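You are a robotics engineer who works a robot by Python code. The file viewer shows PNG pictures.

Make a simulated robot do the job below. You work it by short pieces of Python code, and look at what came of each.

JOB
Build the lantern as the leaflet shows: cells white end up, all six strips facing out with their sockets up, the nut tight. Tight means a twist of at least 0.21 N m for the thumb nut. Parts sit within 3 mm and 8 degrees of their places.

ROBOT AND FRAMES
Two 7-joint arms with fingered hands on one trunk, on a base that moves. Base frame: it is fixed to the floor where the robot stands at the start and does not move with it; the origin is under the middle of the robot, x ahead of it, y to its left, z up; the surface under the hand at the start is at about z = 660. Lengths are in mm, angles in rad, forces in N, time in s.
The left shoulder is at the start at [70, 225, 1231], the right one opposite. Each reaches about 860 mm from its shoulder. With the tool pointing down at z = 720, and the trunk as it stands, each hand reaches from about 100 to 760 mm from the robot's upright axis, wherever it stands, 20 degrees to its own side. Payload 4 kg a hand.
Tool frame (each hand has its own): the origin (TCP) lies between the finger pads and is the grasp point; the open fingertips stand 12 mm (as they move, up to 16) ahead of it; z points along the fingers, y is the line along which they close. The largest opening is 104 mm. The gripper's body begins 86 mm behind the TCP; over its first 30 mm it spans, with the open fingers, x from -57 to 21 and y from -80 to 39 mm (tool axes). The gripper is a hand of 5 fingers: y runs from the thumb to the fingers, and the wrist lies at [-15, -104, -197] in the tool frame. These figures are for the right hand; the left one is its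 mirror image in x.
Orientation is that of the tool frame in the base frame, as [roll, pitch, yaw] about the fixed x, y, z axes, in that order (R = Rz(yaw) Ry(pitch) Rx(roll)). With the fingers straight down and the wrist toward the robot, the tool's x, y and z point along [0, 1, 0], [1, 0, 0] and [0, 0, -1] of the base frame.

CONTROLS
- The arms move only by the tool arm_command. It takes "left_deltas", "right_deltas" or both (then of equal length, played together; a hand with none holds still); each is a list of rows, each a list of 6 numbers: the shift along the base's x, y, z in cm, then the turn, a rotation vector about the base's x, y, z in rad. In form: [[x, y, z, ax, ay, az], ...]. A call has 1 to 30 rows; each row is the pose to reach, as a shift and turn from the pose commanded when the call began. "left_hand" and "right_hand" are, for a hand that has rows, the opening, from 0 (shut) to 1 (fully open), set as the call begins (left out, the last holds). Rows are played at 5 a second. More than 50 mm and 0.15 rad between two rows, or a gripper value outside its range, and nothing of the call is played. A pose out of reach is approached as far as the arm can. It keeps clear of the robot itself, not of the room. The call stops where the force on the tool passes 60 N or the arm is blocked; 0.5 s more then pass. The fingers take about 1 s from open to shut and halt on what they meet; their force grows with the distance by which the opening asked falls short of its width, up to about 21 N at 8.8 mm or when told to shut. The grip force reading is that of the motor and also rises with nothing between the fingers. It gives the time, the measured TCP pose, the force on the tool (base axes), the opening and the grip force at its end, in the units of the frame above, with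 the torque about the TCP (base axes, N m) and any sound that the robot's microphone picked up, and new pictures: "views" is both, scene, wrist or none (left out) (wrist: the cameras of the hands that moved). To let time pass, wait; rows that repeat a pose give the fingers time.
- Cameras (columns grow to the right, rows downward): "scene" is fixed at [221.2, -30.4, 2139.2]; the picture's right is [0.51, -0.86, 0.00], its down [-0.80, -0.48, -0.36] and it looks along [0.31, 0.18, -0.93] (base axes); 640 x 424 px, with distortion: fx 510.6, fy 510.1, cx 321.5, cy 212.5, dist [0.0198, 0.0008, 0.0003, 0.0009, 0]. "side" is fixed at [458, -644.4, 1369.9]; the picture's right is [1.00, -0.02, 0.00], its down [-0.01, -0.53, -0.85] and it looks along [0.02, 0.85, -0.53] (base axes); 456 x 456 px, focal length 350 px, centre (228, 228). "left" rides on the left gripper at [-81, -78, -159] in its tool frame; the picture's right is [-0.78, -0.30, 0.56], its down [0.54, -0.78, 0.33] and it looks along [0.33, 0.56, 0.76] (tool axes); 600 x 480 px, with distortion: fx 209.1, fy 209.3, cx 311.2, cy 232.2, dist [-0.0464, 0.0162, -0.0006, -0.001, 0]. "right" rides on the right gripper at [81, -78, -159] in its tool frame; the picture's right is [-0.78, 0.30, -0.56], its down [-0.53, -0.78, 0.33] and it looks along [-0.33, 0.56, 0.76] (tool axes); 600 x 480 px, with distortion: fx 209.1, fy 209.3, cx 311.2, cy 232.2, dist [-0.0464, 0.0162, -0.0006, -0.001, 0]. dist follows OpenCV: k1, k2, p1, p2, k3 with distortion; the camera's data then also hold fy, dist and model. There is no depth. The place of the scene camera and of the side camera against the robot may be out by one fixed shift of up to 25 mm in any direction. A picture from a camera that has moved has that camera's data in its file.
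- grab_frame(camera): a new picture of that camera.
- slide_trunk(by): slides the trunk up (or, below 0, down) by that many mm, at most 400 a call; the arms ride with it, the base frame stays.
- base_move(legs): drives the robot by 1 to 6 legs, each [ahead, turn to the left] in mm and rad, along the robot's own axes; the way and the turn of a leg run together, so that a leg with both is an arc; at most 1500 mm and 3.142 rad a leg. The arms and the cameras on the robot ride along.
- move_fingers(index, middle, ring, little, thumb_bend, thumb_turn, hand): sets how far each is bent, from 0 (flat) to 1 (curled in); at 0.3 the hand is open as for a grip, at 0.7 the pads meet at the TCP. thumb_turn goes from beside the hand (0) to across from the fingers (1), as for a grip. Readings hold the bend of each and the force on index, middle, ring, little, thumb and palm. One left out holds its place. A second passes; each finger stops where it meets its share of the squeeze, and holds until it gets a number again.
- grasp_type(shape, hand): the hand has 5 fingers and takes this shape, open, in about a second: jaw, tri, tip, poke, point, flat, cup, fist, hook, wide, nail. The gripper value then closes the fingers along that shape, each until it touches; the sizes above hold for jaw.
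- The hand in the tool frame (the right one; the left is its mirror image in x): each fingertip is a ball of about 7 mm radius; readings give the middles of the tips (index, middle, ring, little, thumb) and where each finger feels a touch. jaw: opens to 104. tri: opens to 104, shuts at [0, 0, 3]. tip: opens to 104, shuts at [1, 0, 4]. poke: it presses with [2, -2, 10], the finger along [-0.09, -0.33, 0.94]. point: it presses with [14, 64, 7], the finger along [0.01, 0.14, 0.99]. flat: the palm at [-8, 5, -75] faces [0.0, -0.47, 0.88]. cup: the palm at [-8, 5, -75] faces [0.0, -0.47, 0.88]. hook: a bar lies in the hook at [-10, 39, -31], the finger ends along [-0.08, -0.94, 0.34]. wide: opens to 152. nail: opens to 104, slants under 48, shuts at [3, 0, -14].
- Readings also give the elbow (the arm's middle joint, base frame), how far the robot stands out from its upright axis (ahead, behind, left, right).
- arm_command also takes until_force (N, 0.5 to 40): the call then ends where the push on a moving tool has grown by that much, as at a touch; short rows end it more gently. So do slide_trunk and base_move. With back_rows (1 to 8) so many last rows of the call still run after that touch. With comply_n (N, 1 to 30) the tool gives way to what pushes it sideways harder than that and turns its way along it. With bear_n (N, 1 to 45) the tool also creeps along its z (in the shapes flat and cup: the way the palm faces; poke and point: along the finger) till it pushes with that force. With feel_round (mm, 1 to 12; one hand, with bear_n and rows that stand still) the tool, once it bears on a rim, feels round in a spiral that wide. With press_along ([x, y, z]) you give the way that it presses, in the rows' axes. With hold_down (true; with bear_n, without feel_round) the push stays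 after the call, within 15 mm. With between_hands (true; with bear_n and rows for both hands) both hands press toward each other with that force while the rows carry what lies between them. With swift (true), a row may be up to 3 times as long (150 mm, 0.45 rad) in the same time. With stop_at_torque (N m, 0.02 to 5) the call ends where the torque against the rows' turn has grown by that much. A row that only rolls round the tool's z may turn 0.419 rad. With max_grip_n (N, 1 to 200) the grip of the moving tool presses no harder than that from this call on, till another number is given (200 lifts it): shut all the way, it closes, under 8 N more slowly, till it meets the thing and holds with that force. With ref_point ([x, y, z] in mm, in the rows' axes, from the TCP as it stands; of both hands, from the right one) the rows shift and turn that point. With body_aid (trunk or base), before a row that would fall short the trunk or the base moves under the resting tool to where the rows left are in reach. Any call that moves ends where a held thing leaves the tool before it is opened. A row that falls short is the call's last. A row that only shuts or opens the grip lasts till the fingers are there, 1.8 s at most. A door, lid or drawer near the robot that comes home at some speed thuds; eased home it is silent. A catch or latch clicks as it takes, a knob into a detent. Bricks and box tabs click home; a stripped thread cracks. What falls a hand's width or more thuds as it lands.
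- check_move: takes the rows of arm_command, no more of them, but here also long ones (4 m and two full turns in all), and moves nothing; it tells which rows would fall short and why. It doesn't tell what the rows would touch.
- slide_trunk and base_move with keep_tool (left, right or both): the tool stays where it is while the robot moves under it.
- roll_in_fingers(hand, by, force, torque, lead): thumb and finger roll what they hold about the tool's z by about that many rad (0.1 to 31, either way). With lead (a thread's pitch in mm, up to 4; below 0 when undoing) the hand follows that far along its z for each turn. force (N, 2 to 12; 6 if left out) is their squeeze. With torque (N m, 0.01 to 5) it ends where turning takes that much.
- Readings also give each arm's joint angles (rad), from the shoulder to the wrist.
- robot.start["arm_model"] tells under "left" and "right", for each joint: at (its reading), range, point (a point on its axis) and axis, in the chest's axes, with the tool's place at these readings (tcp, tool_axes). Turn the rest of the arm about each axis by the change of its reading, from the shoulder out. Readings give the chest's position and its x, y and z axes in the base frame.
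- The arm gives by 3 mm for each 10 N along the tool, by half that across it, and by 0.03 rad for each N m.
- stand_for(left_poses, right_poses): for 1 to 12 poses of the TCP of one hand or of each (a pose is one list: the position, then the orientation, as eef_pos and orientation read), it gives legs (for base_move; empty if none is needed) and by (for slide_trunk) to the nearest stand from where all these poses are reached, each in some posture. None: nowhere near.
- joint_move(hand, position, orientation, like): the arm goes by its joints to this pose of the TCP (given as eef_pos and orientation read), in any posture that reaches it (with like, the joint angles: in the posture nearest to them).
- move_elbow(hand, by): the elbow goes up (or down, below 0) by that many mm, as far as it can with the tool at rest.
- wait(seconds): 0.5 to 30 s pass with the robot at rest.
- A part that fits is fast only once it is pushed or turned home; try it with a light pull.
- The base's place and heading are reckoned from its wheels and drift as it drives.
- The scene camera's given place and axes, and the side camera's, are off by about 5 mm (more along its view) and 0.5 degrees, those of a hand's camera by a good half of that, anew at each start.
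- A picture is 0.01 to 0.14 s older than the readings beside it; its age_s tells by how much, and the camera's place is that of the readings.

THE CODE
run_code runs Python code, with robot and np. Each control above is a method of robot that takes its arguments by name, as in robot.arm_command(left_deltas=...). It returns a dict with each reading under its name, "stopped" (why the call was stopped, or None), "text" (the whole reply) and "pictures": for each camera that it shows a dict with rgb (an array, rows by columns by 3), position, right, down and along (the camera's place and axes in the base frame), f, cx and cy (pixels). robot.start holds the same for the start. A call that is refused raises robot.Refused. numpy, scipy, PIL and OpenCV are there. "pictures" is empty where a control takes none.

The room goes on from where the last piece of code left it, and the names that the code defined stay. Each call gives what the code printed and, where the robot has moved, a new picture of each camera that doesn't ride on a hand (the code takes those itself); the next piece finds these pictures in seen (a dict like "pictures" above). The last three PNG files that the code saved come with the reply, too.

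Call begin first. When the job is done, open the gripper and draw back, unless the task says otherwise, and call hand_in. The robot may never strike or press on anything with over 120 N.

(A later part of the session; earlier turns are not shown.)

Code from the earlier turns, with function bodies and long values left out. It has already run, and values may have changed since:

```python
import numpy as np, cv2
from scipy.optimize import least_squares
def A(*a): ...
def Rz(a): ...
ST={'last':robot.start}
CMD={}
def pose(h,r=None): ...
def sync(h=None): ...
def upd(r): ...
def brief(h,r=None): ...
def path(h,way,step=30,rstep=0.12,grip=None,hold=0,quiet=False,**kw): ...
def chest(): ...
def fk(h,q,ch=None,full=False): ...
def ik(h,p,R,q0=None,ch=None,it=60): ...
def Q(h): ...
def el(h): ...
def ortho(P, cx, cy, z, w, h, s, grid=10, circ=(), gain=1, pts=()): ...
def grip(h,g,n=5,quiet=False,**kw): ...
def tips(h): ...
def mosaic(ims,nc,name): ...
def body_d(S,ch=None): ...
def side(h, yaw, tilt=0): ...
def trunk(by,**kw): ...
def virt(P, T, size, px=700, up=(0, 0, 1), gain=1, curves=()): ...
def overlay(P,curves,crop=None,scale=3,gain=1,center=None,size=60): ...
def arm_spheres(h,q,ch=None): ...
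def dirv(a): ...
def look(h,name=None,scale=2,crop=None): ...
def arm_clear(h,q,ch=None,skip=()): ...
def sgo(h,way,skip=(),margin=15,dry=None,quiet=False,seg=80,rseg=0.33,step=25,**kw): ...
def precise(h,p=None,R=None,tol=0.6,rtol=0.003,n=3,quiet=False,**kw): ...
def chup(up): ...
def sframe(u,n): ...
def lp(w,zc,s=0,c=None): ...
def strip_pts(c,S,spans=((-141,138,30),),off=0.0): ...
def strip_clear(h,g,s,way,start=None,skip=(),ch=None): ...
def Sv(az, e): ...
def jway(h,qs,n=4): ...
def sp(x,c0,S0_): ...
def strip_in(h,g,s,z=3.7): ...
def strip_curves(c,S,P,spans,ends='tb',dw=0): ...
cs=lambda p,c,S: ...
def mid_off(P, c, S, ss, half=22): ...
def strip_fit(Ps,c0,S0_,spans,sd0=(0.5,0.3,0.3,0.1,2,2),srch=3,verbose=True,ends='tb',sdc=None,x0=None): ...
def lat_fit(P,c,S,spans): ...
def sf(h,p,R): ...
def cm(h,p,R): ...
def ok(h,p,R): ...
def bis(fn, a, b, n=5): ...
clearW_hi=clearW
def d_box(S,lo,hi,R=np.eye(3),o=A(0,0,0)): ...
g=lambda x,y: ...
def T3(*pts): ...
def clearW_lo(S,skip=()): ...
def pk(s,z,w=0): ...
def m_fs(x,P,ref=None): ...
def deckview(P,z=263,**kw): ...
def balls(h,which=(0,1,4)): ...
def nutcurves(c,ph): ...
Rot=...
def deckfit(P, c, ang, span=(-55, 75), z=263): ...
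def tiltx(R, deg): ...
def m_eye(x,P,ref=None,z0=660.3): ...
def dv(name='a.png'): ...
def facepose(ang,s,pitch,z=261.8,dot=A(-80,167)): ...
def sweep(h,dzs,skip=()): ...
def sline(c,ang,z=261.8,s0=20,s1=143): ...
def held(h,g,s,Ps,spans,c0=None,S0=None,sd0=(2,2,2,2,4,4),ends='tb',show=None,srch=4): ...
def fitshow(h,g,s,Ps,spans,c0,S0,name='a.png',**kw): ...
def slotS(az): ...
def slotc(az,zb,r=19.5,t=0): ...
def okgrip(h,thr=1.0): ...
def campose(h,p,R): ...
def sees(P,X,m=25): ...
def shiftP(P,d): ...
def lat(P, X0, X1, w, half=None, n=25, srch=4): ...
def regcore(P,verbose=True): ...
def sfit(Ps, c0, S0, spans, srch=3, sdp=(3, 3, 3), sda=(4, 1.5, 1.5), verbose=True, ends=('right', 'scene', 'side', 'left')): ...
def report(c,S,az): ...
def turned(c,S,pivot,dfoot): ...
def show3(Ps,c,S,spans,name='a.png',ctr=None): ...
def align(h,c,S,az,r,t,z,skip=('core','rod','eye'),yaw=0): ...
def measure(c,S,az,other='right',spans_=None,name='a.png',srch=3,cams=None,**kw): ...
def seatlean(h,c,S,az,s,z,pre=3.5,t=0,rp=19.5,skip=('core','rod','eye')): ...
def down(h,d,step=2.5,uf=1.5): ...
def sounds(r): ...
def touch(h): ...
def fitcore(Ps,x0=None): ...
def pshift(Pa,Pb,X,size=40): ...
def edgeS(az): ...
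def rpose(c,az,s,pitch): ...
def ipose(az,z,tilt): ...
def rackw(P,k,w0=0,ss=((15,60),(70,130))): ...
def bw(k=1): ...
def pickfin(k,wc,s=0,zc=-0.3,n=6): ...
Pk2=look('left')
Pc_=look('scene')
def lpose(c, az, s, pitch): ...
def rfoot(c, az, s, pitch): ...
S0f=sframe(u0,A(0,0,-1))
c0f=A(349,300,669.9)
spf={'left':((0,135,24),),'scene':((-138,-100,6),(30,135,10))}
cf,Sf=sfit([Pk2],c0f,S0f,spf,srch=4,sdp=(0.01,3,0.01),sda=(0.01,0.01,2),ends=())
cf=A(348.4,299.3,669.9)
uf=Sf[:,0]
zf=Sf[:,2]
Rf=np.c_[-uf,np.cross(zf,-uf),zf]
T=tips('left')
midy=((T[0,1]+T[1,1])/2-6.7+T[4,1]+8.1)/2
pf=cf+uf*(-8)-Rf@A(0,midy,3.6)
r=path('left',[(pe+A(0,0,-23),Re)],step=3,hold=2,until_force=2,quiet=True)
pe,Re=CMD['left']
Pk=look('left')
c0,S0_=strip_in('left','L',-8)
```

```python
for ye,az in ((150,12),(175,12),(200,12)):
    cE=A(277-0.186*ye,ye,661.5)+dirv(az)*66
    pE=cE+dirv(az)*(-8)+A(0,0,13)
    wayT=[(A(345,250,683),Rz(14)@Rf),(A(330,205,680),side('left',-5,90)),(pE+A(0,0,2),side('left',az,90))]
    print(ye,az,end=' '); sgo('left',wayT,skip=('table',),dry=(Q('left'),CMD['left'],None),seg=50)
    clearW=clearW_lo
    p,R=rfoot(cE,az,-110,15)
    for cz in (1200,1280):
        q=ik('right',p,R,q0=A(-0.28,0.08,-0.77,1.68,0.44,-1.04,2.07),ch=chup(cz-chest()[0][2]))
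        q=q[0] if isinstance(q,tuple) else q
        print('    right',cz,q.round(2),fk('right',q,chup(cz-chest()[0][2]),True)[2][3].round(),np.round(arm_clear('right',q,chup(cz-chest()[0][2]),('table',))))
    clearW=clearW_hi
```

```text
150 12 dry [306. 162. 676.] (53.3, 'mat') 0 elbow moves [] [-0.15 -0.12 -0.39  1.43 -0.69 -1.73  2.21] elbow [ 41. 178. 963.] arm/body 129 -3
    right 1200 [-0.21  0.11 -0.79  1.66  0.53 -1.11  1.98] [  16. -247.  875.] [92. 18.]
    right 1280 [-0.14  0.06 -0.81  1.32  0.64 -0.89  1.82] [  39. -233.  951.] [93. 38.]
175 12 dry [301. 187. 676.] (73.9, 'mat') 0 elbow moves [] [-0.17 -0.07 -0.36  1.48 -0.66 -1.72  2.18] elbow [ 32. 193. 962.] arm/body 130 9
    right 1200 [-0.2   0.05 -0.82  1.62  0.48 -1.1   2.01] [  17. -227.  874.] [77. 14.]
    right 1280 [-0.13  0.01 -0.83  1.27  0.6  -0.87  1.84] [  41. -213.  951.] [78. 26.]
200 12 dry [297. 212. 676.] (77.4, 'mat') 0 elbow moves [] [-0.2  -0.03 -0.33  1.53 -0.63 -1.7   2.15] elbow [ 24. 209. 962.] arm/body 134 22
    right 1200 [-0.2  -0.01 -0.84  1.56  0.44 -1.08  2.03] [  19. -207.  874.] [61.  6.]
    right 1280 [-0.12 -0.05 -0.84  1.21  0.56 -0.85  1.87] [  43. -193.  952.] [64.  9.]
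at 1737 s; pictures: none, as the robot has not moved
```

```python
ye,az=180,10
cE=A(277-0.186*ye,ye,661.5)+dirv(az)*64
pE=cE+dirv(az)*(-8)+A(0,0,13)
wayT=[(A(345,250,683),Rz(14)@Rf),(A(328,215,679),side('left',-5,90)),(pE+A(0,0,1.5),side('left',az,90))]
for w in wayT:
    sgo('left',[w],skip=('table',),step=8,seg=50,rseg=0.2,quiet=True); t=touch('left'); print(t[0],t[2]); assert t[0][4]>1
pe,Re=CMD['left']; r=path('left',[(A(pe[0],pe[1],673.3),Re)],step=1,hold=2,until_force=1.5); el('left')
grip('left',0.24,n=5); print(sounds(ST['last']))
pe,Re=CMD['left']
sgo('left',[(pe+A(10,25,45),Re)],skip=('table',),step=12)
Pk=look('left'); Pc_=look('scene')
mosaic([ortho(P,310,190,662,200,320,2.8,grid=20,gain=1.2) for P in (Pk,Pc_)],2,'a.png')
```

```text
[1.6, 1.2, 0.0, 0.0, 2.8, 0.0] [[-8.7, 7.0, 4.0], [8.7, 7.2, 4.0], None, None, [0.0, -9.1, 3.3]]
[1.2, 1.6, 0.0, 0.1, 2.7, 0.0] [[-9.1, 7.9, 3.6], [8.4, 7.6, 4.0], None, None, [0.4, -8.5, 3.1]]
[1.2, 1.8, 0.0, 0.0, 3.0, 0.1] [[-9.1, 7.4, 3.6], [8.8, 7.0, 3.7], None, None, [0.1, -8.7, 3.1]]
L t=1744 p [298.9, 189.2, 672.9] F [-0.2, 0.3, -0.6] T [0.02, 0.02, -0.05] gap 14.1 grip 2.8 ff [1.2, 1.5, 0.0, 0.0, 2.9, 0.0]  
  q [-0.15   0.017 -0.466  1.482 -0.562 -1.744  2.238] elbow [36.7, 223.7, 958.1] out [514.0, 270.0, 308.0, 548.0] chest z 1287.9 clear (np.float64(-5.517446754570869), 'table')
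L t=1746 p [298.9, 189.1, 673.0] F [-0.1, -0.2, 0.4] T [-0.03, 0.0, -0.02] gap 23.1 grip 0.2 ff [0.1, 0.0, 0.0, 0.1, 0.0, 0.1]  
[]
L t=1748 p [310.0, 214.9, 718.0] F [-0.7, -0.2, -0.4] T [0.0, -0.02, 0.02] gap 23.1 grip 0.0 ff [0.1, 0.0, 0.1, 0.0, 0.0, 0.0]  
  q [-0.159  0.079 -0.44   1.665 -0.534 -1.857  2.135] elbow [35.3, 239.7, 963.1] out [514.0, 270.0, 308.0, 548.0] chest z 1287.9 clear (np.float64(38.72812146856984), 'table')
at 1748 s; pictures: scene, side, a.png
```

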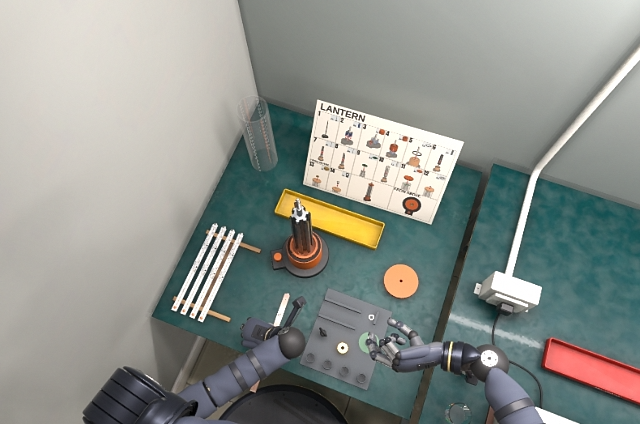

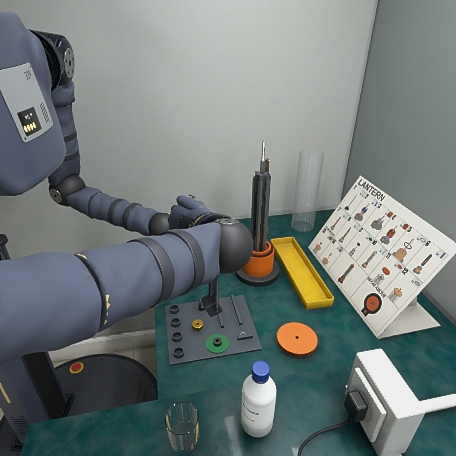

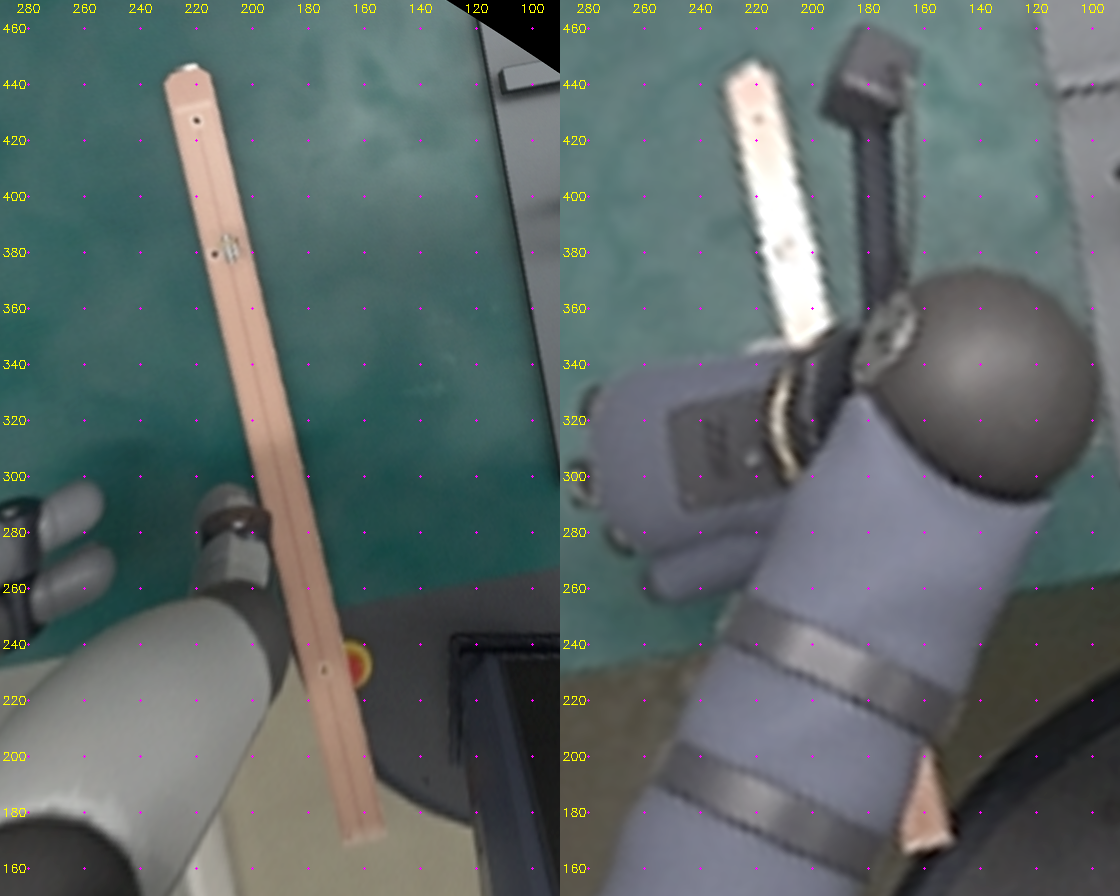

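```python
spl={'left':((-138,135,40),)}
def flatfit(P,c,az,led=-1,z=661.5,span=((-138,135,40),),ends=('left','right')):
    slope=-0.016*led if led<0 else 0
    S=sframe(dirv(az)+A(0,0,slope),A(0,0,led)); c=A(c[0],c[1],z)
    c,S=sfit([P],c,S,{P['h']:span},srch=4,sdp=(3,3,0.01),sda=(0.01,0.01,2),ends=ends,verbose=False)
    print('strip centre',c.round(1),'az %.1f'%np.degrees(np.arctan2(S[1,0],S[0,0]))); return c,S
cL,SL=flatfit(Pk,(308,191),12.7,z=661.9)
sgo('left',[(A(380,290,850),side('left',-20,70)),(A(430,300,1000),side('left',-55,25))],step=25,seg=60)
r=trunk(1400-chest()[0][2]); sync('left'); sync('right')
pB,RB=A(400,-70,1080),side('right',100,10)
qB=ik('right',pB,RB,q0=A(0,0.5,-0.7,1.8,0.2,-0.5,1.8)); qB=qB[0] if isinstance(qB,tuple) else qB
print(qB.round(2))
for t in np.linspace(0,1,9):
    q=Q('right')*(1-t)+qB*t; f=fk('right',q,None,True); print(f[0].round(),f[2][3].round(),np.round(arm_clear('right',q,None,())))
```

```text
strip centre [309.  192.  661.9] az 13.0
L t=1758 p [431.5, 300.7, 998.7] F [0.2, -0.5, 0.9] T [0.0, 0.03, -0.03] gap 23.1 grip 0.0 ff [0.0, 0.1, 0.0, 0.1, 0.1, 0.0]  
  q [-0.496  0.328  0.449  2.211  1.093 -0.724  0.684] elbow [-62.1, 338.4, 1008.0] out [514.0, 270.0, 450.0, 549.0] chest z 1289.4 clear (np.float64(82.88815590044206), 'lwall')
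trunk [0.1, -0.2, 1399.7] None
[ 0.56  1.05 -1.37  1.91  0.51  0.33  1.75]
[ 429.  -60. 1140.] [ 261. -481. 1312.] [275. 233.]
[ 424.  -55. 1136.] [ 251. -483. 1301.] [256. 231.]
[ 419.  -52. 1131.] [ 241. -486. 1290.] [239. 236.]
[ 415.  -51. 1125.] [ 230. -489. 1280.] [224. 208.]
[ 410.  -52. 1119.] [ 219. -492. 1272.] [212. 188.]
[ 407.  -54. 1112.] [ 207. -494. 1264.] [203. 180.]
[ 404.  -58. 1104.] [ 194. -497. 1258.] [197. 186.]
[ 402.  -63. 1094.] [ 182. -499. 1252.] [194. 201.]
[ 400.  -70. 1080.] [ 169. -502. 1248.] [195. 209.]
at 1760 s; pictures: scene, side
```

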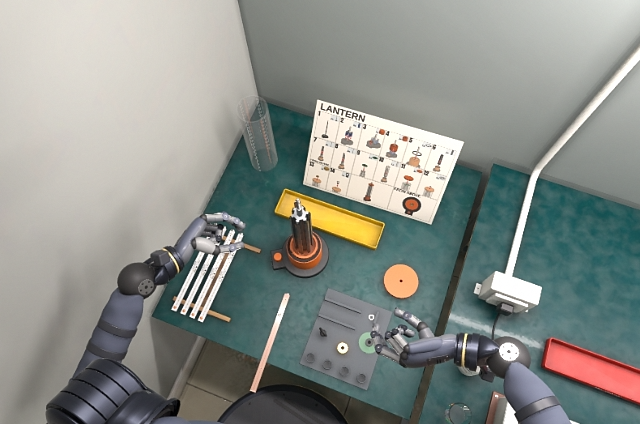

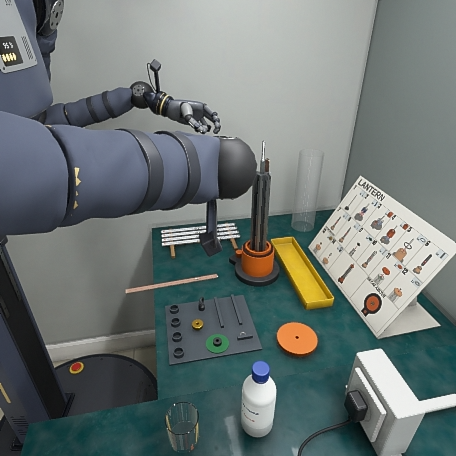

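```python
def ik3(h,p,R,q0,j3,ch=None):
    def f(x):
        q=np.r_[x[:2],j3,x[2:]]; a=fk(h,q,ch); return np.r_[(a[0]-p)/200,Rot.from_matrix(a[1]@R.T).as_rotvec()]
    o=least_squares(f,np.r_[q0[:2],q0[3:]]); return np.r_[o.x[:2],j3,o.x[2:]],np.abs(o.fun).max()
pB,RB=A(380,-60,1040),side('right',110,5)
qB,e=ik3('right',pB,RB,A(0,0.5,-0.7,1.8,0.2,-0.5,1.8),-0.8); print(qB.round(2),e)
for t in np.linspace(0,1,9):
    q=Q('right')*(1-t)+qB*t; f=fk('right',q,None,True); print(f[0].round(),f[2][3].round(),np.round(arm_clear('right',q,None,())))
def rpy(R): return Rot.from_matrix(R).as_euler('xyz').tolist()
print(np.round(rpy(pose('right')[1]),3), ST['last']['right_orientation'])
```

```text
[ 0.13  0.79 -0.8   1.68  2.58 -0.65 -0.53] 5.011231348211783e-16
[ 429.  -60. 1140.] [ 261. -481. 1312.] [275. 233.]
[ 476.  -38. 1176.] [ 254. -476. 1288.] [253. 272.]
[ 530.  -49. 1176.] [ 243. -472. 1264.] [231. 269.]
[ 566.  -73. 1137.] [ 229. -468. 1242.] [209. 256.]
[ 567.  -93. 1074.] [ 212. -464. 1221.] [189. 245.]
[ 531.  -97. 1015.] [ 191. -460. 1201.] [170. 235.]
[473. -83. 984.] [ 169. -456. 1185.] [154. 226.]
[416. -64. 995.] [ 143. -453. 1171.] [143. 214.]
[ 380.  -60. 1040.] [ 116. -449. 1160.] [138. 205.]
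[-3.132  1.218 -1.908] [-3.132, 1.218, -1.908]
at 1760 s; pictures: none, as the robot has not moved
```

```python
pB=A(400,-60,1130)
qB,e=ik3('right',pB,RB,qB,-0.8); print(qB.round(2),e)
print([round(min(arm_clear('right',Q('right')*(1-t)+qB*t,None,()))) for t in np.linspace(0,1,9)])
try:
    r=upd(robot.joint_move(hand='right',position=pB.tolist(),orientation=rpy(RB),like=qB.tolist())); print(r['stopped'])
except robot.Refused as ex: print('refused',ex)
sync('right'); brief('right'); el('right')
```

```text
[ 0.25  0.91 -0.8   1.9   2.52 -0.53 -0.26] 7.380154995452376e-13
[233, 262, 250, 239, 230, 221, 214, 209, 205]
None
R t=1764 p [400.5, -59.4, 1130.1] F [-0.1, -0.1, -0.2] T [0.01, -0.02, -0.03] gap 36.8 grip 0.0 ff [0.1, 0.0, 0.0, 0.0, 0.0, 0.1]  
  q [ 0.211  0.885 -0.74   1.895  2.456 -0.557 -0.211] elbow [130.2, -473.5, 1187.9] out [471.0, 270.0, 450.0, 553.0] chest z 1400.6 clear (np.float64(200.52230979652376), 'bottle')
at 1764 s; pictures: scene, side
```

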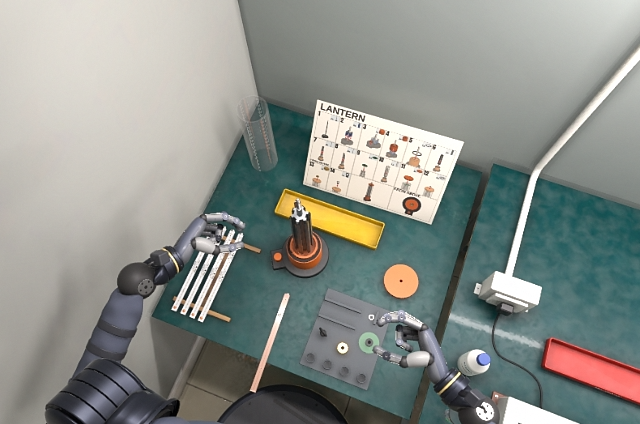

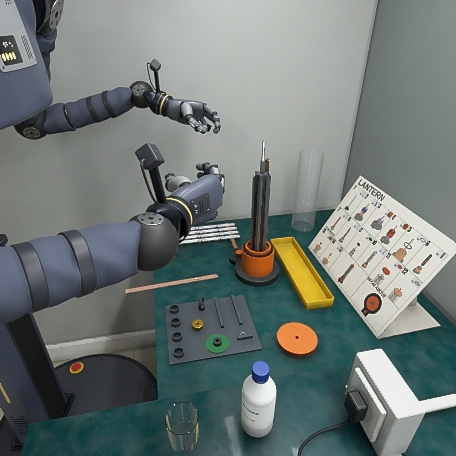

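```python
clearW=clearW_lo
r=trunk(1290-chest()[0][2]); sync('left'); sync('right')
azL=np.degrees(np.arctan2(SL[1,0],SL[0,0]))
sR=-110
pR,RR0=rfoot(A(cL[0],cL[1],660.6),azL,sR,12); print(pR.round(1))
def slerp(Ra,Rb,t): return Rot.from_rotvec(Rot.from_matrix(Rb@Ra.T).as_rotvec()*t).as_matrix()@Ra
RH_=side('right',110,0)
preR=pR-RR0[:,2]*35
wayR=[(A(380,50,900),RH_),(A(290,100,800),slerp(RH_,RR0,0.55)),(preR+A(-5,-10,50),RR0),(preR,RR0)]
for n in range(1,5): res=sgo('right',wayR[:n],skip=('table',),dry=(Q('right'),CMD['right'],None),seg=60)
sgo('right',[(pR,RR0)],skip=('table',),dry=res[:3]);
```

```text
trunk [-0.3, 0.2, 1289.9] None
[202.7 163.7 661.4]
dry [380.  50. 900.] (72.7, 'glass') 0 elbow moves [] [ 0.13  0.45 -0.82  1.5   2.42 -0.62 -0.51] elbow [ 123. -356.  991.] arm/body 76 133
dry [290. 100. 800.] (54.4, 'mat') 0.0 elbow moves [] [ 0.61  0.52 -1.8   1.66  2.62  0.19  0.3 ] elbow [ 235. -371. 1044.] arm/body 125 110
dry [205. 120. 719.] (16.6, 'slab') 0.0 elbow moves [25, 10, 9] [ 0.96  0.07 -2.48  1.53  2.75  0.25  1.35] elbow [ 332. -236. 1089.] arm/body 151 107
dry [210. 130. 669.] (14.2, 'slab') 0.0 elbow moves [25, 10, 9] [ 0.8   0.06 -2.4   1.27  2.66  0.11  1.33] elbow [ 296. -230. 1049.] arm/body 105 107
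dry [203. 164. 661.] (14.6, 'slab') 0 elbow moves [] [ 0.76 -0.04 -2.41  1.18  2.7   0.1   1.35] elbow [ 287. -197. 1042.] arm/body 100 99
at 1766 s; pictures: scene, side
```

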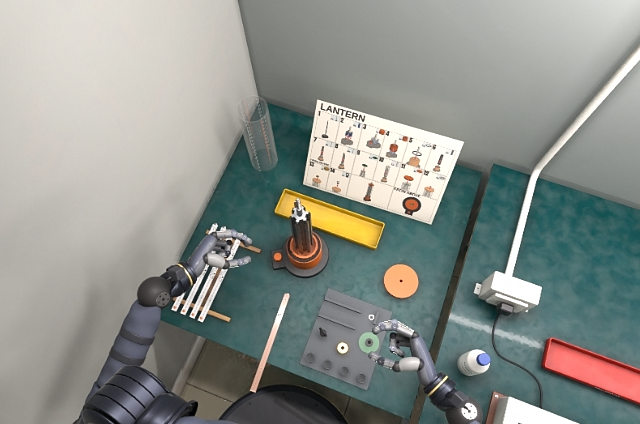

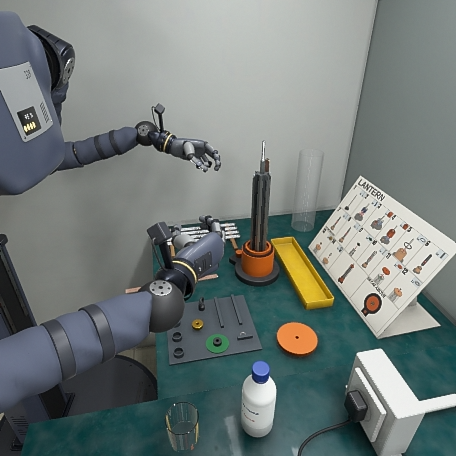

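```python
import inspect
Ps=[look(k) for k in ('scene','side','left','right')]
import cv2
mosaic([cv2.resize(Ps[0]['rgb'],None,fx=1.5,fy=1.5,interpolation=cv2.INTER_CUBIC),cv2.resize(Ps[1]['rgb'],None,fx=1.4,fy=1.4,interpolation=cv2.INTER_CUBIC)],2,'a.png')
mosaic([Ps[2]['rgb'],Ps[3]['rgb']],2,'b.png')
brief('left'); brief('right'); print(Q('left').round(2),Q('right').round(2),chest()[0])
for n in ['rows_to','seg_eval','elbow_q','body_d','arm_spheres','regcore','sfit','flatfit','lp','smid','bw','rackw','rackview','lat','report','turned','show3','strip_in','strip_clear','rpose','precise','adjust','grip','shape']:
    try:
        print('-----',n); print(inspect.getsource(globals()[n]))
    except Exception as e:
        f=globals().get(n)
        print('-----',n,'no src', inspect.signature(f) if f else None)
print(robot.start['arm_model']['right'])
```

```text
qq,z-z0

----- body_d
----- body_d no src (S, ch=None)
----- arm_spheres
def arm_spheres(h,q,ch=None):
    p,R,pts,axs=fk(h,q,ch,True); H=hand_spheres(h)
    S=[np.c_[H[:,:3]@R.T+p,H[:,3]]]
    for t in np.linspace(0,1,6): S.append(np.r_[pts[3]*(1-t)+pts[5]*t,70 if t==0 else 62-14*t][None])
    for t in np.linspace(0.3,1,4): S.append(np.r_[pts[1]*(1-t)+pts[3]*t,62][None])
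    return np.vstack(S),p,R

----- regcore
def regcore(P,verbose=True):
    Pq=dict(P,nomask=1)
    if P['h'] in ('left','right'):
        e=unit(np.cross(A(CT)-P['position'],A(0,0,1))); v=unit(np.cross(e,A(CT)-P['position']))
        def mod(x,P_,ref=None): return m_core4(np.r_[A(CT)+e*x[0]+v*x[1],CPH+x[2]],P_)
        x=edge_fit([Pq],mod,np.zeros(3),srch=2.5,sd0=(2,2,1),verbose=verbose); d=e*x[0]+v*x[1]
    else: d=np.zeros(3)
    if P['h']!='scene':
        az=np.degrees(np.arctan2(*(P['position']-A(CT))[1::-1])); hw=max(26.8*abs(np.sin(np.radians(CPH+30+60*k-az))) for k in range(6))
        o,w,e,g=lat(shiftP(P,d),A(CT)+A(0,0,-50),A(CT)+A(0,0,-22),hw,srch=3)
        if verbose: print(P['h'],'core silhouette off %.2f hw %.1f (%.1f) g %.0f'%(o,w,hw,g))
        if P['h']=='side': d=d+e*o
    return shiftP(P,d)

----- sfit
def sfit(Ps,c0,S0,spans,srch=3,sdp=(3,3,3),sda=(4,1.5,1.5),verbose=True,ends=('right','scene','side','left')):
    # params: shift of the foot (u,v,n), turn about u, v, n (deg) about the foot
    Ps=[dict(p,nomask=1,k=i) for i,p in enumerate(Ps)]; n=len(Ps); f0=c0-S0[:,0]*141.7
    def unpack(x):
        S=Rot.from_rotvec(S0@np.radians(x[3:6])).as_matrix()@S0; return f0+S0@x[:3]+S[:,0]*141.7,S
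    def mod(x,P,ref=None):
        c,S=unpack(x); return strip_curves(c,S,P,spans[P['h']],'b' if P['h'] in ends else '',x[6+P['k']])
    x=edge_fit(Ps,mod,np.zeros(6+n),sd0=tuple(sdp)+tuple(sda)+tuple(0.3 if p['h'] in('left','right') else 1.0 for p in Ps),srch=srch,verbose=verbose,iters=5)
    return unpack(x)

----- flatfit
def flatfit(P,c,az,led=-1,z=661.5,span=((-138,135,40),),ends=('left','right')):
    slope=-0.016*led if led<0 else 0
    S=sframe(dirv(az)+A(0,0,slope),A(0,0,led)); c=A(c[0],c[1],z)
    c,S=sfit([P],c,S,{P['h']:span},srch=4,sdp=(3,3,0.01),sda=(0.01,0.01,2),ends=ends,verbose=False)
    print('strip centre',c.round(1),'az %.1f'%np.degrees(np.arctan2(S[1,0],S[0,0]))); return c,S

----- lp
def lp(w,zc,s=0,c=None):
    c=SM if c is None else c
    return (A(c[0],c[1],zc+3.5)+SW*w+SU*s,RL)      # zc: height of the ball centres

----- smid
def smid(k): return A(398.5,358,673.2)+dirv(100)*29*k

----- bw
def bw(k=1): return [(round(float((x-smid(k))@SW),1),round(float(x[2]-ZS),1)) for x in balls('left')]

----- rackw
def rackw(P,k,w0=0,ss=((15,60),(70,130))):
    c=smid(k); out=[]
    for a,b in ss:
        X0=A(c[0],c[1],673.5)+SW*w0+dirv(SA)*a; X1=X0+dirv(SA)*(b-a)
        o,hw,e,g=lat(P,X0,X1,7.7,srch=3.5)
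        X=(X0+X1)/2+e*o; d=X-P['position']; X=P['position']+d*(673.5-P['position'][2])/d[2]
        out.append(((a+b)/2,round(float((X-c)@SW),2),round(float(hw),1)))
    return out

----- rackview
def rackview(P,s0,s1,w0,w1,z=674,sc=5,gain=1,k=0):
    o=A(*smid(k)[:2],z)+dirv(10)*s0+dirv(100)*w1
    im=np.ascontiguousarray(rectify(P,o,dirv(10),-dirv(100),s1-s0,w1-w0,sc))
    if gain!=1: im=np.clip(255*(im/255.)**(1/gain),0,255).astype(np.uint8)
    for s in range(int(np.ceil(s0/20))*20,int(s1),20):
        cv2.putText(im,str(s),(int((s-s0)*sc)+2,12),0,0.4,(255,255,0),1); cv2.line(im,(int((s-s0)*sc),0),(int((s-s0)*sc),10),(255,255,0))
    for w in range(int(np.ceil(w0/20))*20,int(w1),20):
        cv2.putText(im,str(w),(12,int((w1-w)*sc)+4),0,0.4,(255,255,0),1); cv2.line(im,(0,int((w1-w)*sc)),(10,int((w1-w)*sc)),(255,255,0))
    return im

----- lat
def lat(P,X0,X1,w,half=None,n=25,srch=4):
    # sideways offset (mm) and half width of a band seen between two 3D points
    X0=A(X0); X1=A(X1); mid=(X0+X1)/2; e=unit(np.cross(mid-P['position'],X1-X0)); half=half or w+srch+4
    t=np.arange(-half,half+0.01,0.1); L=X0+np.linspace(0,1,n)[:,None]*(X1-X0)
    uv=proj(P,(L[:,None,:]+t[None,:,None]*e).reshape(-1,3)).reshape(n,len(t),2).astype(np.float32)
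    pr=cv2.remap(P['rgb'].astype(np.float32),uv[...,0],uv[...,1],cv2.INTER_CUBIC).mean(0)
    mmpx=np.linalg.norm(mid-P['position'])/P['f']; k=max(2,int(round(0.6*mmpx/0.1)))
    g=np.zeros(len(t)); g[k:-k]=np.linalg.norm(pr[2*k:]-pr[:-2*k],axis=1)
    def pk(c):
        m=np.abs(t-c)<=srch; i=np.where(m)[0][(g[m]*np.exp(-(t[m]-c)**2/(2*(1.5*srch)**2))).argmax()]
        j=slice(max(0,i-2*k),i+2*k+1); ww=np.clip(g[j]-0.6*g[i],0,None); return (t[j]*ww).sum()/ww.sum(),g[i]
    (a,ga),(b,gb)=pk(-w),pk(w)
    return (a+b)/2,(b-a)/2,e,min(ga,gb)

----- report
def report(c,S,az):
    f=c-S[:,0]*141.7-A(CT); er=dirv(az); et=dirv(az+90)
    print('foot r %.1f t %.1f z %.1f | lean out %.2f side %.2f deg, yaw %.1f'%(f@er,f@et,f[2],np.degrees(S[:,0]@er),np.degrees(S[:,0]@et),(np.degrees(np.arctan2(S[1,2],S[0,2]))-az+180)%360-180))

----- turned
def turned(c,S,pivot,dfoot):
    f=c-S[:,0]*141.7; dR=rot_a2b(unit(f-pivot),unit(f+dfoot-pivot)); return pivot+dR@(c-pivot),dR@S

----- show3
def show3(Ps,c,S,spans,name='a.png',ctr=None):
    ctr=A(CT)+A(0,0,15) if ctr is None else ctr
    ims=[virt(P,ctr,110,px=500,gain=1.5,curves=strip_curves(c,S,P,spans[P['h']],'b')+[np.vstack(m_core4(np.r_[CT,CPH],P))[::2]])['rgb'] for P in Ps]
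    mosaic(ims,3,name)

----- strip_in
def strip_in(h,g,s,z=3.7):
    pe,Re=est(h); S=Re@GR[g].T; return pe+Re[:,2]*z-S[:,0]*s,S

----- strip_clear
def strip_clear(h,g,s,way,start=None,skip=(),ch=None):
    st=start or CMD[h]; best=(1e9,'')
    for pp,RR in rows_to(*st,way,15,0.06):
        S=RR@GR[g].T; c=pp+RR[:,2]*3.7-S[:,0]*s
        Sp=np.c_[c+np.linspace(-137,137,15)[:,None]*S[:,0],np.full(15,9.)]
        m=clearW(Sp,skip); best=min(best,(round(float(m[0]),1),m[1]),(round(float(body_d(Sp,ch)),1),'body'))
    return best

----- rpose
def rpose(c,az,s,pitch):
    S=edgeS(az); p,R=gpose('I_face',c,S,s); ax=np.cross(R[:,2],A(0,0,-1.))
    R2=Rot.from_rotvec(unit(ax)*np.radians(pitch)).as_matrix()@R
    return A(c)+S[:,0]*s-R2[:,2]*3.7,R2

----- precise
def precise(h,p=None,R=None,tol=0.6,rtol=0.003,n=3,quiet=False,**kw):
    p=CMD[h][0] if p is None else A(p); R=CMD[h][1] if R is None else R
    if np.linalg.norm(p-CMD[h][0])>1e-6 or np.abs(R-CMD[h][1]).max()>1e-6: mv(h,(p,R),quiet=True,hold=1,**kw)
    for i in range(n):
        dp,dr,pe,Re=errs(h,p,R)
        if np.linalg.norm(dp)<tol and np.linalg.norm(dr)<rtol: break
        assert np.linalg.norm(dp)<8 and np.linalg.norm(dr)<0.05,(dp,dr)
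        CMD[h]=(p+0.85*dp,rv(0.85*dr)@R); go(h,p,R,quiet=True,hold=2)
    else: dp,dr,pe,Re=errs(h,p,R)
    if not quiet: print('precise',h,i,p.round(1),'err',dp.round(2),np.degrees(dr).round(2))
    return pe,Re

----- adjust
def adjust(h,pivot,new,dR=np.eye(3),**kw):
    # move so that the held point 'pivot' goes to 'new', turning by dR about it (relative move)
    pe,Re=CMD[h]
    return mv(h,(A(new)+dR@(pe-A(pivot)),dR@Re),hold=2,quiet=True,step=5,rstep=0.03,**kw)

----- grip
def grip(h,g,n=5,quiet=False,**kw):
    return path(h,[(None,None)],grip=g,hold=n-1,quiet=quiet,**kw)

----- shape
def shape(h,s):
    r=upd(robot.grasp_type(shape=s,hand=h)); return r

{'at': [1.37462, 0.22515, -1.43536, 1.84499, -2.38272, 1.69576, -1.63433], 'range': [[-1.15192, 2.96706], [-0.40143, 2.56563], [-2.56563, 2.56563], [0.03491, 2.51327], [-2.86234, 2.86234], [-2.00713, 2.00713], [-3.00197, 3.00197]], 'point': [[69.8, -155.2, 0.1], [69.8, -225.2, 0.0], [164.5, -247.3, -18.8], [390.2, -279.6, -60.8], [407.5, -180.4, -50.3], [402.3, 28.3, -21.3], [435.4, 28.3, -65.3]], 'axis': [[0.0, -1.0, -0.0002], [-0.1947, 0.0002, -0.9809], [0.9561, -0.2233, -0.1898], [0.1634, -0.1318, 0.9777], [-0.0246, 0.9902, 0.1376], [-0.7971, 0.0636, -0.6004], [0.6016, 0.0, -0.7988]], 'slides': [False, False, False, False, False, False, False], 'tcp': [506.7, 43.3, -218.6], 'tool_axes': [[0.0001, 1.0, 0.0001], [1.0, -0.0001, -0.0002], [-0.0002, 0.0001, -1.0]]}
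at 1766 s; pictures: a.png, b.png
```

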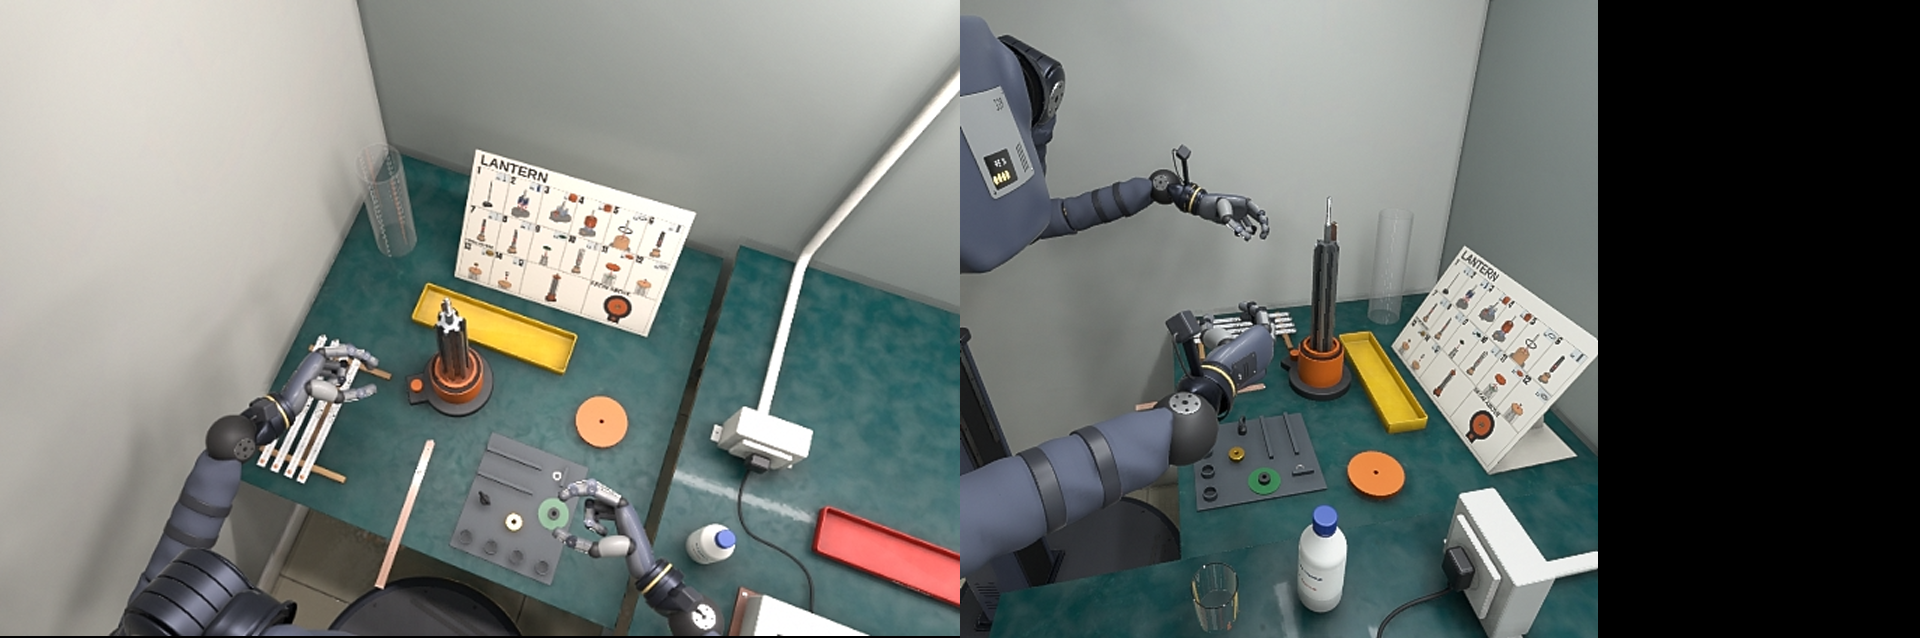

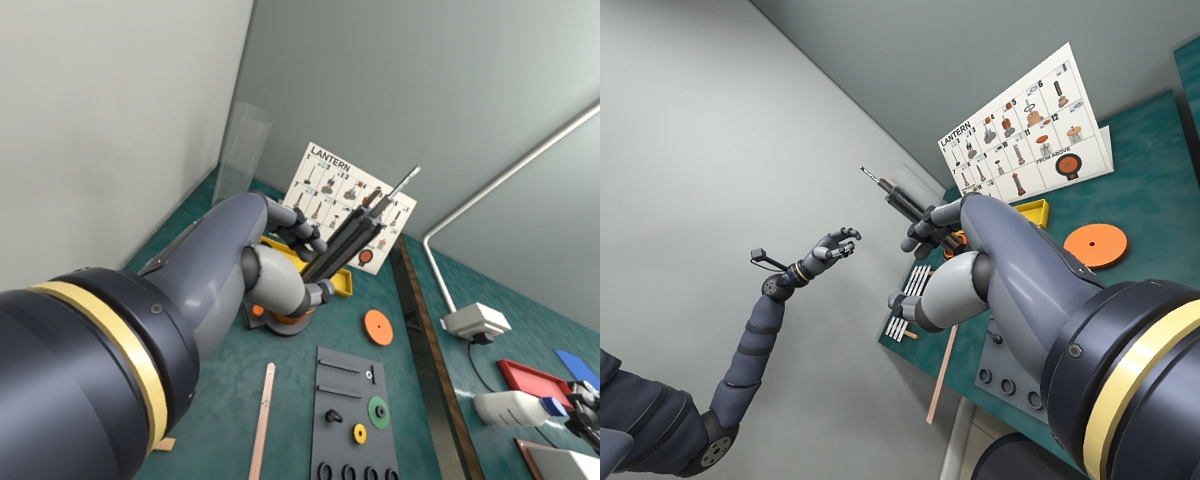

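```python
brief('left'); brief('right'); print(Q('left').round(2),Q('right').round(2),chest()[0], cL, azL)
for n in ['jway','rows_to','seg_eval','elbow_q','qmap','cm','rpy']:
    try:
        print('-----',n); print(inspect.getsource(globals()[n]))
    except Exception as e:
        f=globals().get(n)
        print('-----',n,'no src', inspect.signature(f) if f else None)
```

```text
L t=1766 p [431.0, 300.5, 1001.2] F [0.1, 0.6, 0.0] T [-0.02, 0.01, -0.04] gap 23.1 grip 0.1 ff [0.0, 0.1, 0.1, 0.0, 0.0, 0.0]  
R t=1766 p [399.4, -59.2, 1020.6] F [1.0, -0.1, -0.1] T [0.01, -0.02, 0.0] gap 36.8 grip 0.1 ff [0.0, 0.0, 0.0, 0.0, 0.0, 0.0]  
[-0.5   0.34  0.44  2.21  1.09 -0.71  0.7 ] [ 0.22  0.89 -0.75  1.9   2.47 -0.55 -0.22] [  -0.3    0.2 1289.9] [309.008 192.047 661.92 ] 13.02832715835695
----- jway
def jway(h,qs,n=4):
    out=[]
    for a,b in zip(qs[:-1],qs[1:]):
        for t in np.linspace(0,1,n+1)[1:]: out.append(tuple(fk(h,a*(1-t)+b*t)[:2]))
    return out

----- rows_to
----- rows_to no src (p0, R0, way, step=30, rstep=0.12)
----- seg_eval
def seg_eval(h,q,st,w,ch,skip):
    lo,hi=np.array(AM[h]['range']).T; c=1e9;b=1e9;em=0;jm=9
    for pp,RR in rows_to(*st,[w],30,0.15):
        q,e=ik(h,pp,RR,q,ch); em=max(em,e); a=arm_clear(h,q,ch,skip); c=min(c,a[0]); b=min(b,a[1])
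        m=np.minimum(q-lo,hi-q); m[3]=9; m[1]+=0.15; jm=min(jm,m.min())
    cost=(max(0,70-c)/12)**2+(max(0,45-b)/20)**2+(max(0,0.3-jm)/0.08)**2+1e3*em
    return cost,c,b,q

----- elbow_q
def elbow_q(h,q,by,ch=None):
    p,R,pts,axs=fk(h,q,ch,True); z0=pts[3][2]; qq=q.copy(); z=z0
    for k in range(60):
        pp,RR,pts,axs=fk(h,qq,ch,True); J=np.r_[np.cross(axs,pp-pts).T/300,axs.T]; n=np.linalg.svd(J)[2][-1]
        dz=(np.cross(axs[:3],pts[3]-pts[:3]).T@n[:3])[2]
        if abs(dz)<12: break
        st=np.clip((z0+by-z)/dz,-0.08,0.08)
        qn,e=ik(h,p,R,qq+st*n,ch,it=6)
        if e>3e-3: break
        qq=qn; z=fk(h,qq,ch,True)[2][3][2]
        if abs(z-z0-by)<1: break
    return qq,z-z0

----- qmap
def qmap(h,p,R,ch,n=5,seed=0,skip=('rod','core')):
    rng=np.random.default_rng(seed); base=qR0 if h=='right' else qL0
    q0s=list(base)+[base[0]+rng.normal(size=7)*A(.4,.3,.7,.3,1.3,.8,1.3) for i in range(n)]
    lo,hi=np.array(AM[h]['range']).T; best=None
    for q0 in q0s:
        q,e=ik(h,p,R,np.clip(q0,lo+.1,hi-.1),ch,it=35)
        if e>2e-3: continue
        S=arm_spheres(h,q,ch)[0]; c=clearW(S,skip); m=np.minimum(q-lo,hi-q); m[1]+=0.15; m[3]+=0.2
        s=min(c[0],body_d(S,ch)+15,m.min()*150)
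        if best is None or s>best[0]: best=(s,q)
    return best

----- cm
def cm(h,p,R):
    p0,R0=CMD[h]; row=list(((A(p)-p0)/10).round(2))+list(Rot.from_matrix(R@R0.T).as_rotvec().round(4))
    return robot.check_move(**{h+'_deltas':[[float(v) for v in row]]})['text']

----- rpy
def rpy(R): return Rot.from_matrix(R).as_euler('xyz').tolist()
at 1766 s; pictures: none, as the robot has not moved
```

```python
qB=A(-0.14,0.05,-0.8,1.3,0.6,-0.88,1.83)
def rfoot2(c,az,s,pitch,dyaw=0):
    p,R=rfoot(c,az,s,pitch); R2=Rz(dyaw)@R; return A(c)+dirv(az)*s-R2[:,2]*3.7,R2
for s_,dy in ((-110,0),(-115,0),(-118,0),(-110,-5)):
    p,R=rfoot2((cL[0],cL[1],660.6),azL,s_,12,dy)
    print('s',s_,'dy',dy,p.round(1))
    for j3 in (-1.4,-1.1,-0.8,-0.5,-0.2,0.1):
        q,e=ik3('right',p,R,qB,j3)
        S=arm_spheres('right',q)[0]
        print('  ',j3,q.round(2),'e %.4f'%e,'hand',clearW(S[:-10]),'arm',clearW(S[-10:]),'body %.0f'%body_d(S), 'elbow',fk('right',q,None,True)[2][3].round())
```

```text
s -110 dy 0 [202.7 163.7 661.4]
   -1.4 [ 0.21  0.15 -1.4   1.17  0.97 -0.54  2.1 ] e 0.0000 hand (np.float64(14.587724276155662), 'slab') arm (np.float64(99.99500163252259), 'slab') body 54 elbow [ 143. -256.  969.]
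   -1.1 [ 0.04  0.1  -1.1   1.17  0.86 -0.69  1.9 ] e 0.0000 hand (np.float64(14.587724276494846), 'slab') arm (np.float64(99.99515298846393), 'slab') body 43 elbow [  93. -240.  961.]
   -0.8 [-0.11 -0.01 -0.8   1.17  0.72 -0.83  1.7 ] e 0.0000 hand (np.float64(14.587724741103322), 'slab') arm (np.float64(78.03851517109004), 'column') body 22 elbow [  48. -207.  961.]
   -0.5 [-0.23 -0.17 -0.5   1.17  0.55 -0.96  1.48] e 0.0000 hand (np.float64(14.58772428432085), 'slab') arm (np.float64(20.579166562253945), 'column') body -20 elbow [  14. -161.  970.]
   -0.2 [-0.3  -0.36 -0.2   1.17  0.37 -1.05  1.26] e 0.0000 hand (np.float64(14.587724276162938), 'slab') arm (np.float64(-22.519252541242146), 'column') body -50 elbow [  -2. -106.  990.]
   0.1 [-0.31 -0.55  0.1   1.17  0.17 -1.11  1.03] e 0.0000 hand (np.float64(14.587724276151135), 'slab') arm (np.float64(-19.178464616316205), 'column') body -70 elbow [   3.  -55. 1015.]
s -115 dy 0 [197.8 162.6 661.4]
   -1.4 [ 0.2   0.16 -1.4   1.19  0.95 -0.54  2.11] e 0.0000 hand (np.float64(19.312034454838617), 'slab') arm (np.float64(101.63098826060099), 'slab') body 55 elbow [ 139. -258.  969.]
   -1.1 [ 0.03  0.1  -1.1   1.19  0.85 -0.69  1.91] e 0.0000 hand (np.float64(19.312034455005758), 'slab') arm (np.float64(101.6310016485605), 'slab') body 44 elbow [  90. -242.  960.]
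   -0.8 [-0.12 -0.01 -0.8   1.19  0.71 -0.83  1.7 ] e 0.0000 hand (np.float64(19.312034835651176), 'slab') arm (np.float64(76.55745185125198), 'column') body 23 elbow [  44. -209.  961.]
   -0.5 [-0.24 -0.16 -0.5   1.19  0.55 -0.96  1.48] e 0.0000 hand (np.float64(19.312034463704393), 'slab') arm (np.float64(18.309546753902055), 'column') body -20 elbow [  10. -162.  971.]
   -0.2 [-0.31 -0.35 -0.2   1.19  0.36 -1.05  1.25] e 0.0000 hand (np.float64(19.312034454822452), 'slab') arm (np.float64(-26.75842783444051), 'column') body -51 elbow [  -6. -107.  991.]
   0.1 [-0.32 -0.55  0.1   1.19  0.18 -1.11  1.03] e 0.0000 hand (np.float64(19.312034454837466), 'slab') arm (np.float64(-23.185293118825413), 'column') body -70 elbow [  -1.  -54. 1016.]
s -118 dy 0 [194.9 161.9 661.4]
   -1.4 [ 0.2   0.16 -1.4   1.19  0.94 -0.54  2.12] e 0.0000 hand (np.float64(22.177069564155936), 'slab') arm (np.float64(102.68349332092302), 'slab') body 55 elbow [ 137. -259.  968.]
   -1.1 [ 0.03  0.11 -1.1   1.19  0.84 -0.69  1.91] e 0.0000 hand (np.float64(22.177069564282803), 'slab') arm (np.float64(102.68342200356167), 'slab') body 45 elbow [  87. -243.  960.]
   -0.8 [-0.13 -0.   -0.8   1.19  0.71 -0.83  1.7 ] e 0.0000 hand (np.float64(22.177069913907467), 'slab') arm (np.float64(75.72737753352214), 'column') body 24 elbow [  42. -210.  961.]
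   -0.5 [-0.25 -0.16 -0.5   1.19  0.55 -0.95  1.48] e 0.0000 hand (np.float64(22.17706957365764), 'slab') arm (np.float64(17.047869451397645), 'column') body -19 elbow [   7. -162.  971.]
   -0.2 [-0.32 -0.35 -0.2   1.19  0.36 -1.05  1.25] e 0.0000 hand (np.float64(22.177069564146173), 'slab') arm (np.float64(-29.252799984240205), 'column') body -51 elbow [  -9. -107.  991.]
   0.1 [-0.33 -0.55  0.1   1.19  0.18 -1.11  1.02] e 0.0000 hand (np.float64(22.177069564157293), 'slab') arm (np.float64(-25.56160468122531), 'column') body -70 elbow [  -4.  -54. 1017.]
s -110 dy -5 [202.3 163.7 661.4]
   -1.4 [ 0.18  0.17 -1.4   1.2   0.85 -0.49  2.26] e 0.0000 hand (np.float64(22.43101157100947), 'slab') arm (np.float64(105.45266855864972), 'slab') body 54 elbow [ 133. -261.  967.]
   -1.1 [ 0.01  0.11 -1.1   1.2   0.79 -0.63  2.01] e 0.0000 hand (np.float64(22.43101157134513), 'slab') arm (np.float64(105.45283557449181), 'slab') body 46 elbow [  82. -244.  960.]
   -0.8 [-0.15 -0.   -0.8   1.2   0.68 -0.77  1.78] e 0.0000 hand (np.float64(22.431011571002067), 'slab') arm (np.float64(72.55727952938977), 'column') body 24 elbow [  36. -210.  961.]
   -0.5 [-0.27 -0.16 -0.5   1.2   0.54 -0.89  1.54] e 0.0000 hand (np.float64(22.431011573465916), 'slab') arm (np.float64(13.177643765518297), 'column') body -21 elbow [   1. -162.  973.]
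   -0.2 [-0.34 -0.36 -0.2   1.2   0.38 -0.99  1.3 ] e 0.0000 hand (np.float64(22.431011571002536), 'slab') arm (np.float64(-35.25930301579066), 'column') body -53 elbow [ -15. -106.  993.]
   0.1 [-0.35 -0.56  0.1   1.2   0.21 -1.05  1.06] e 0.0000 hand (np.float64(22.43101157100309), 'slab') arm (np.float64(-30.923012171812438), 'column') body -70 elbow [  -9.  -53. 1019.]
at 1766 s; pictures: none, as the robot has not moved
```

```python
pR,RR0=rfoot2((cL[0],cL[1],660.6),azL,-113,12,-2)
preR=pR-RR0[:,2]*35
pUp=preR+A(-5,-10,70)
qU,e=ik3('right',pUp,RR0,qB,-1.3); print(qU.round(2),e)
q0=Q('right')
for t in np.linspace(0,1,11):
    q=q0*(1-t)+qU*t; S,p,R=arm_spheres('right',q)
    print('%.1f'%t,p.round(),'hand',clearW(S[:-10]),'arm',clearW(S[-10:]),'body %.0f'%body_d(S))
```

```text
[ 0.15  0.38 -1.3   1.63  0.76 -0.73  2.34] 1.4210854715202005e-15
0.0 [ 399.  -60. 1020.] hand (np.float64(105.4384456989919), 'bottle') arm (np.float64(109.67281635881616), 'bottle') body 222
0.1 [379. -39. 987.] hand (np.float64(97.95183777088286), 'bottle') arm (np.float64(102.19765013243432), 'bottle') body 205
0.2 [358. -18. 954.] hand (np.float64(98.68280309527393), 'bottle') arm (np.float64(102.89399429828546), 'bottle') body 187
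0.3 [336.   3. 922.] hand (np.float64(103.04198755861532), 'glass') arm (np.float64(107.17472161176838), 'glass') body 168
0.4 [314.  23. 891.] hand (np.float64(102.59514895115578), 'glass') arm (np.float64(106.70231387530026), 'glass') body 150
0.5 [292.  42. 861.] hand (np.float64(104.64910786234397), 'mat') arm (np.float64(114.43506702899101), 'glass') body 132
0.6 [270.  60. 832.] hand (np.float64(79.25885332559079), 'mat') arm (np.float64(122.99052370869127), 'glass') body 114
0.7 [250.  77. 805.] hand (np.float64(65.39731986322857), 'mat') arm (np.float64(137.15799500550764), 'glass') body 98
0.8 [231.  92. 780.] hand (np.float64(54.05265726690787), 'slab') arm (np.float64(151.5372955388204), 'glass') body 82
0.9 [215. 106. 758.] hand (np.float64(39.65174628250577), 'slab') arm (np.float64(151.0750213491161), 'column') body 69
1.0 [201. 119. 739.] hand (np.float64(39.86721854935161), 'slab') arm (np.float64(146.8750410994151), 'column') body 58
at 1766 s; pictures: none, as the robot has not moved
```

```python
r=upd(robot.joint_move(hand='right',position=[float(v) for v in pUp],orientation=rpy(RR0),like=[float(v) for v in qU]))
print(r['stopped']); sync('right'); brief('right'); print(Q('right').round(2))
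sgo('right',[(preR,RR0)],margin=12)
print(Q('right').round(2))
P=look('right'); Psc=look('scene')
c_,S_=flatfit(P,cL,azL)
mosaic([virt(P,A(cL)+dirv(azL)*-100,120,px=600,gain=1.3,curves=strip_curves(c_,S_,P,((-138,135,40),),'b'))['rgb'],virt(Psc,A(cL)+dirv(azL)*-100,150,px=600)['rgb']],2,'a.png')
```

```text
None
R t=1770 p [201.2, 118.8, 737.0] F [-0.3, 0.2, 0.4] T [-0.01, 0.0, -0.02] gap 36.8 grip 0.0 ff [0.1, 0.0, 0.0, 0.0, 0.0, 0.1]  
[ 0.1   0.36 -1.23  1.63  0.74 -0.76  2.29]
R t=1771 p [205.7, 129.0, 670.1] F [-0.2, 1.4, -0.1] T [0.04, 0.03, -0.02] gap 36.8 grip 0.1 ff [0.0, 0.0, 0.1, 0.0, 0.0, 0.0]  
  q [ 0.134  0.255 -1.286  1.304  0.923 -0.59   2.077] elbow [120.2, -287.8, 968.7] out [463.0, 270.0, 450.0, 365.0] chest z 1290.1 clear (np.float64(22.598902200785695), 'slab')
[ 0.13  0.26 -1.29  1.3   0.92 -0.59  2.08]
strip centre [301.4 192.6 661.4] az 12.5
at 1771 s; pictures: scene, side, a.png
```

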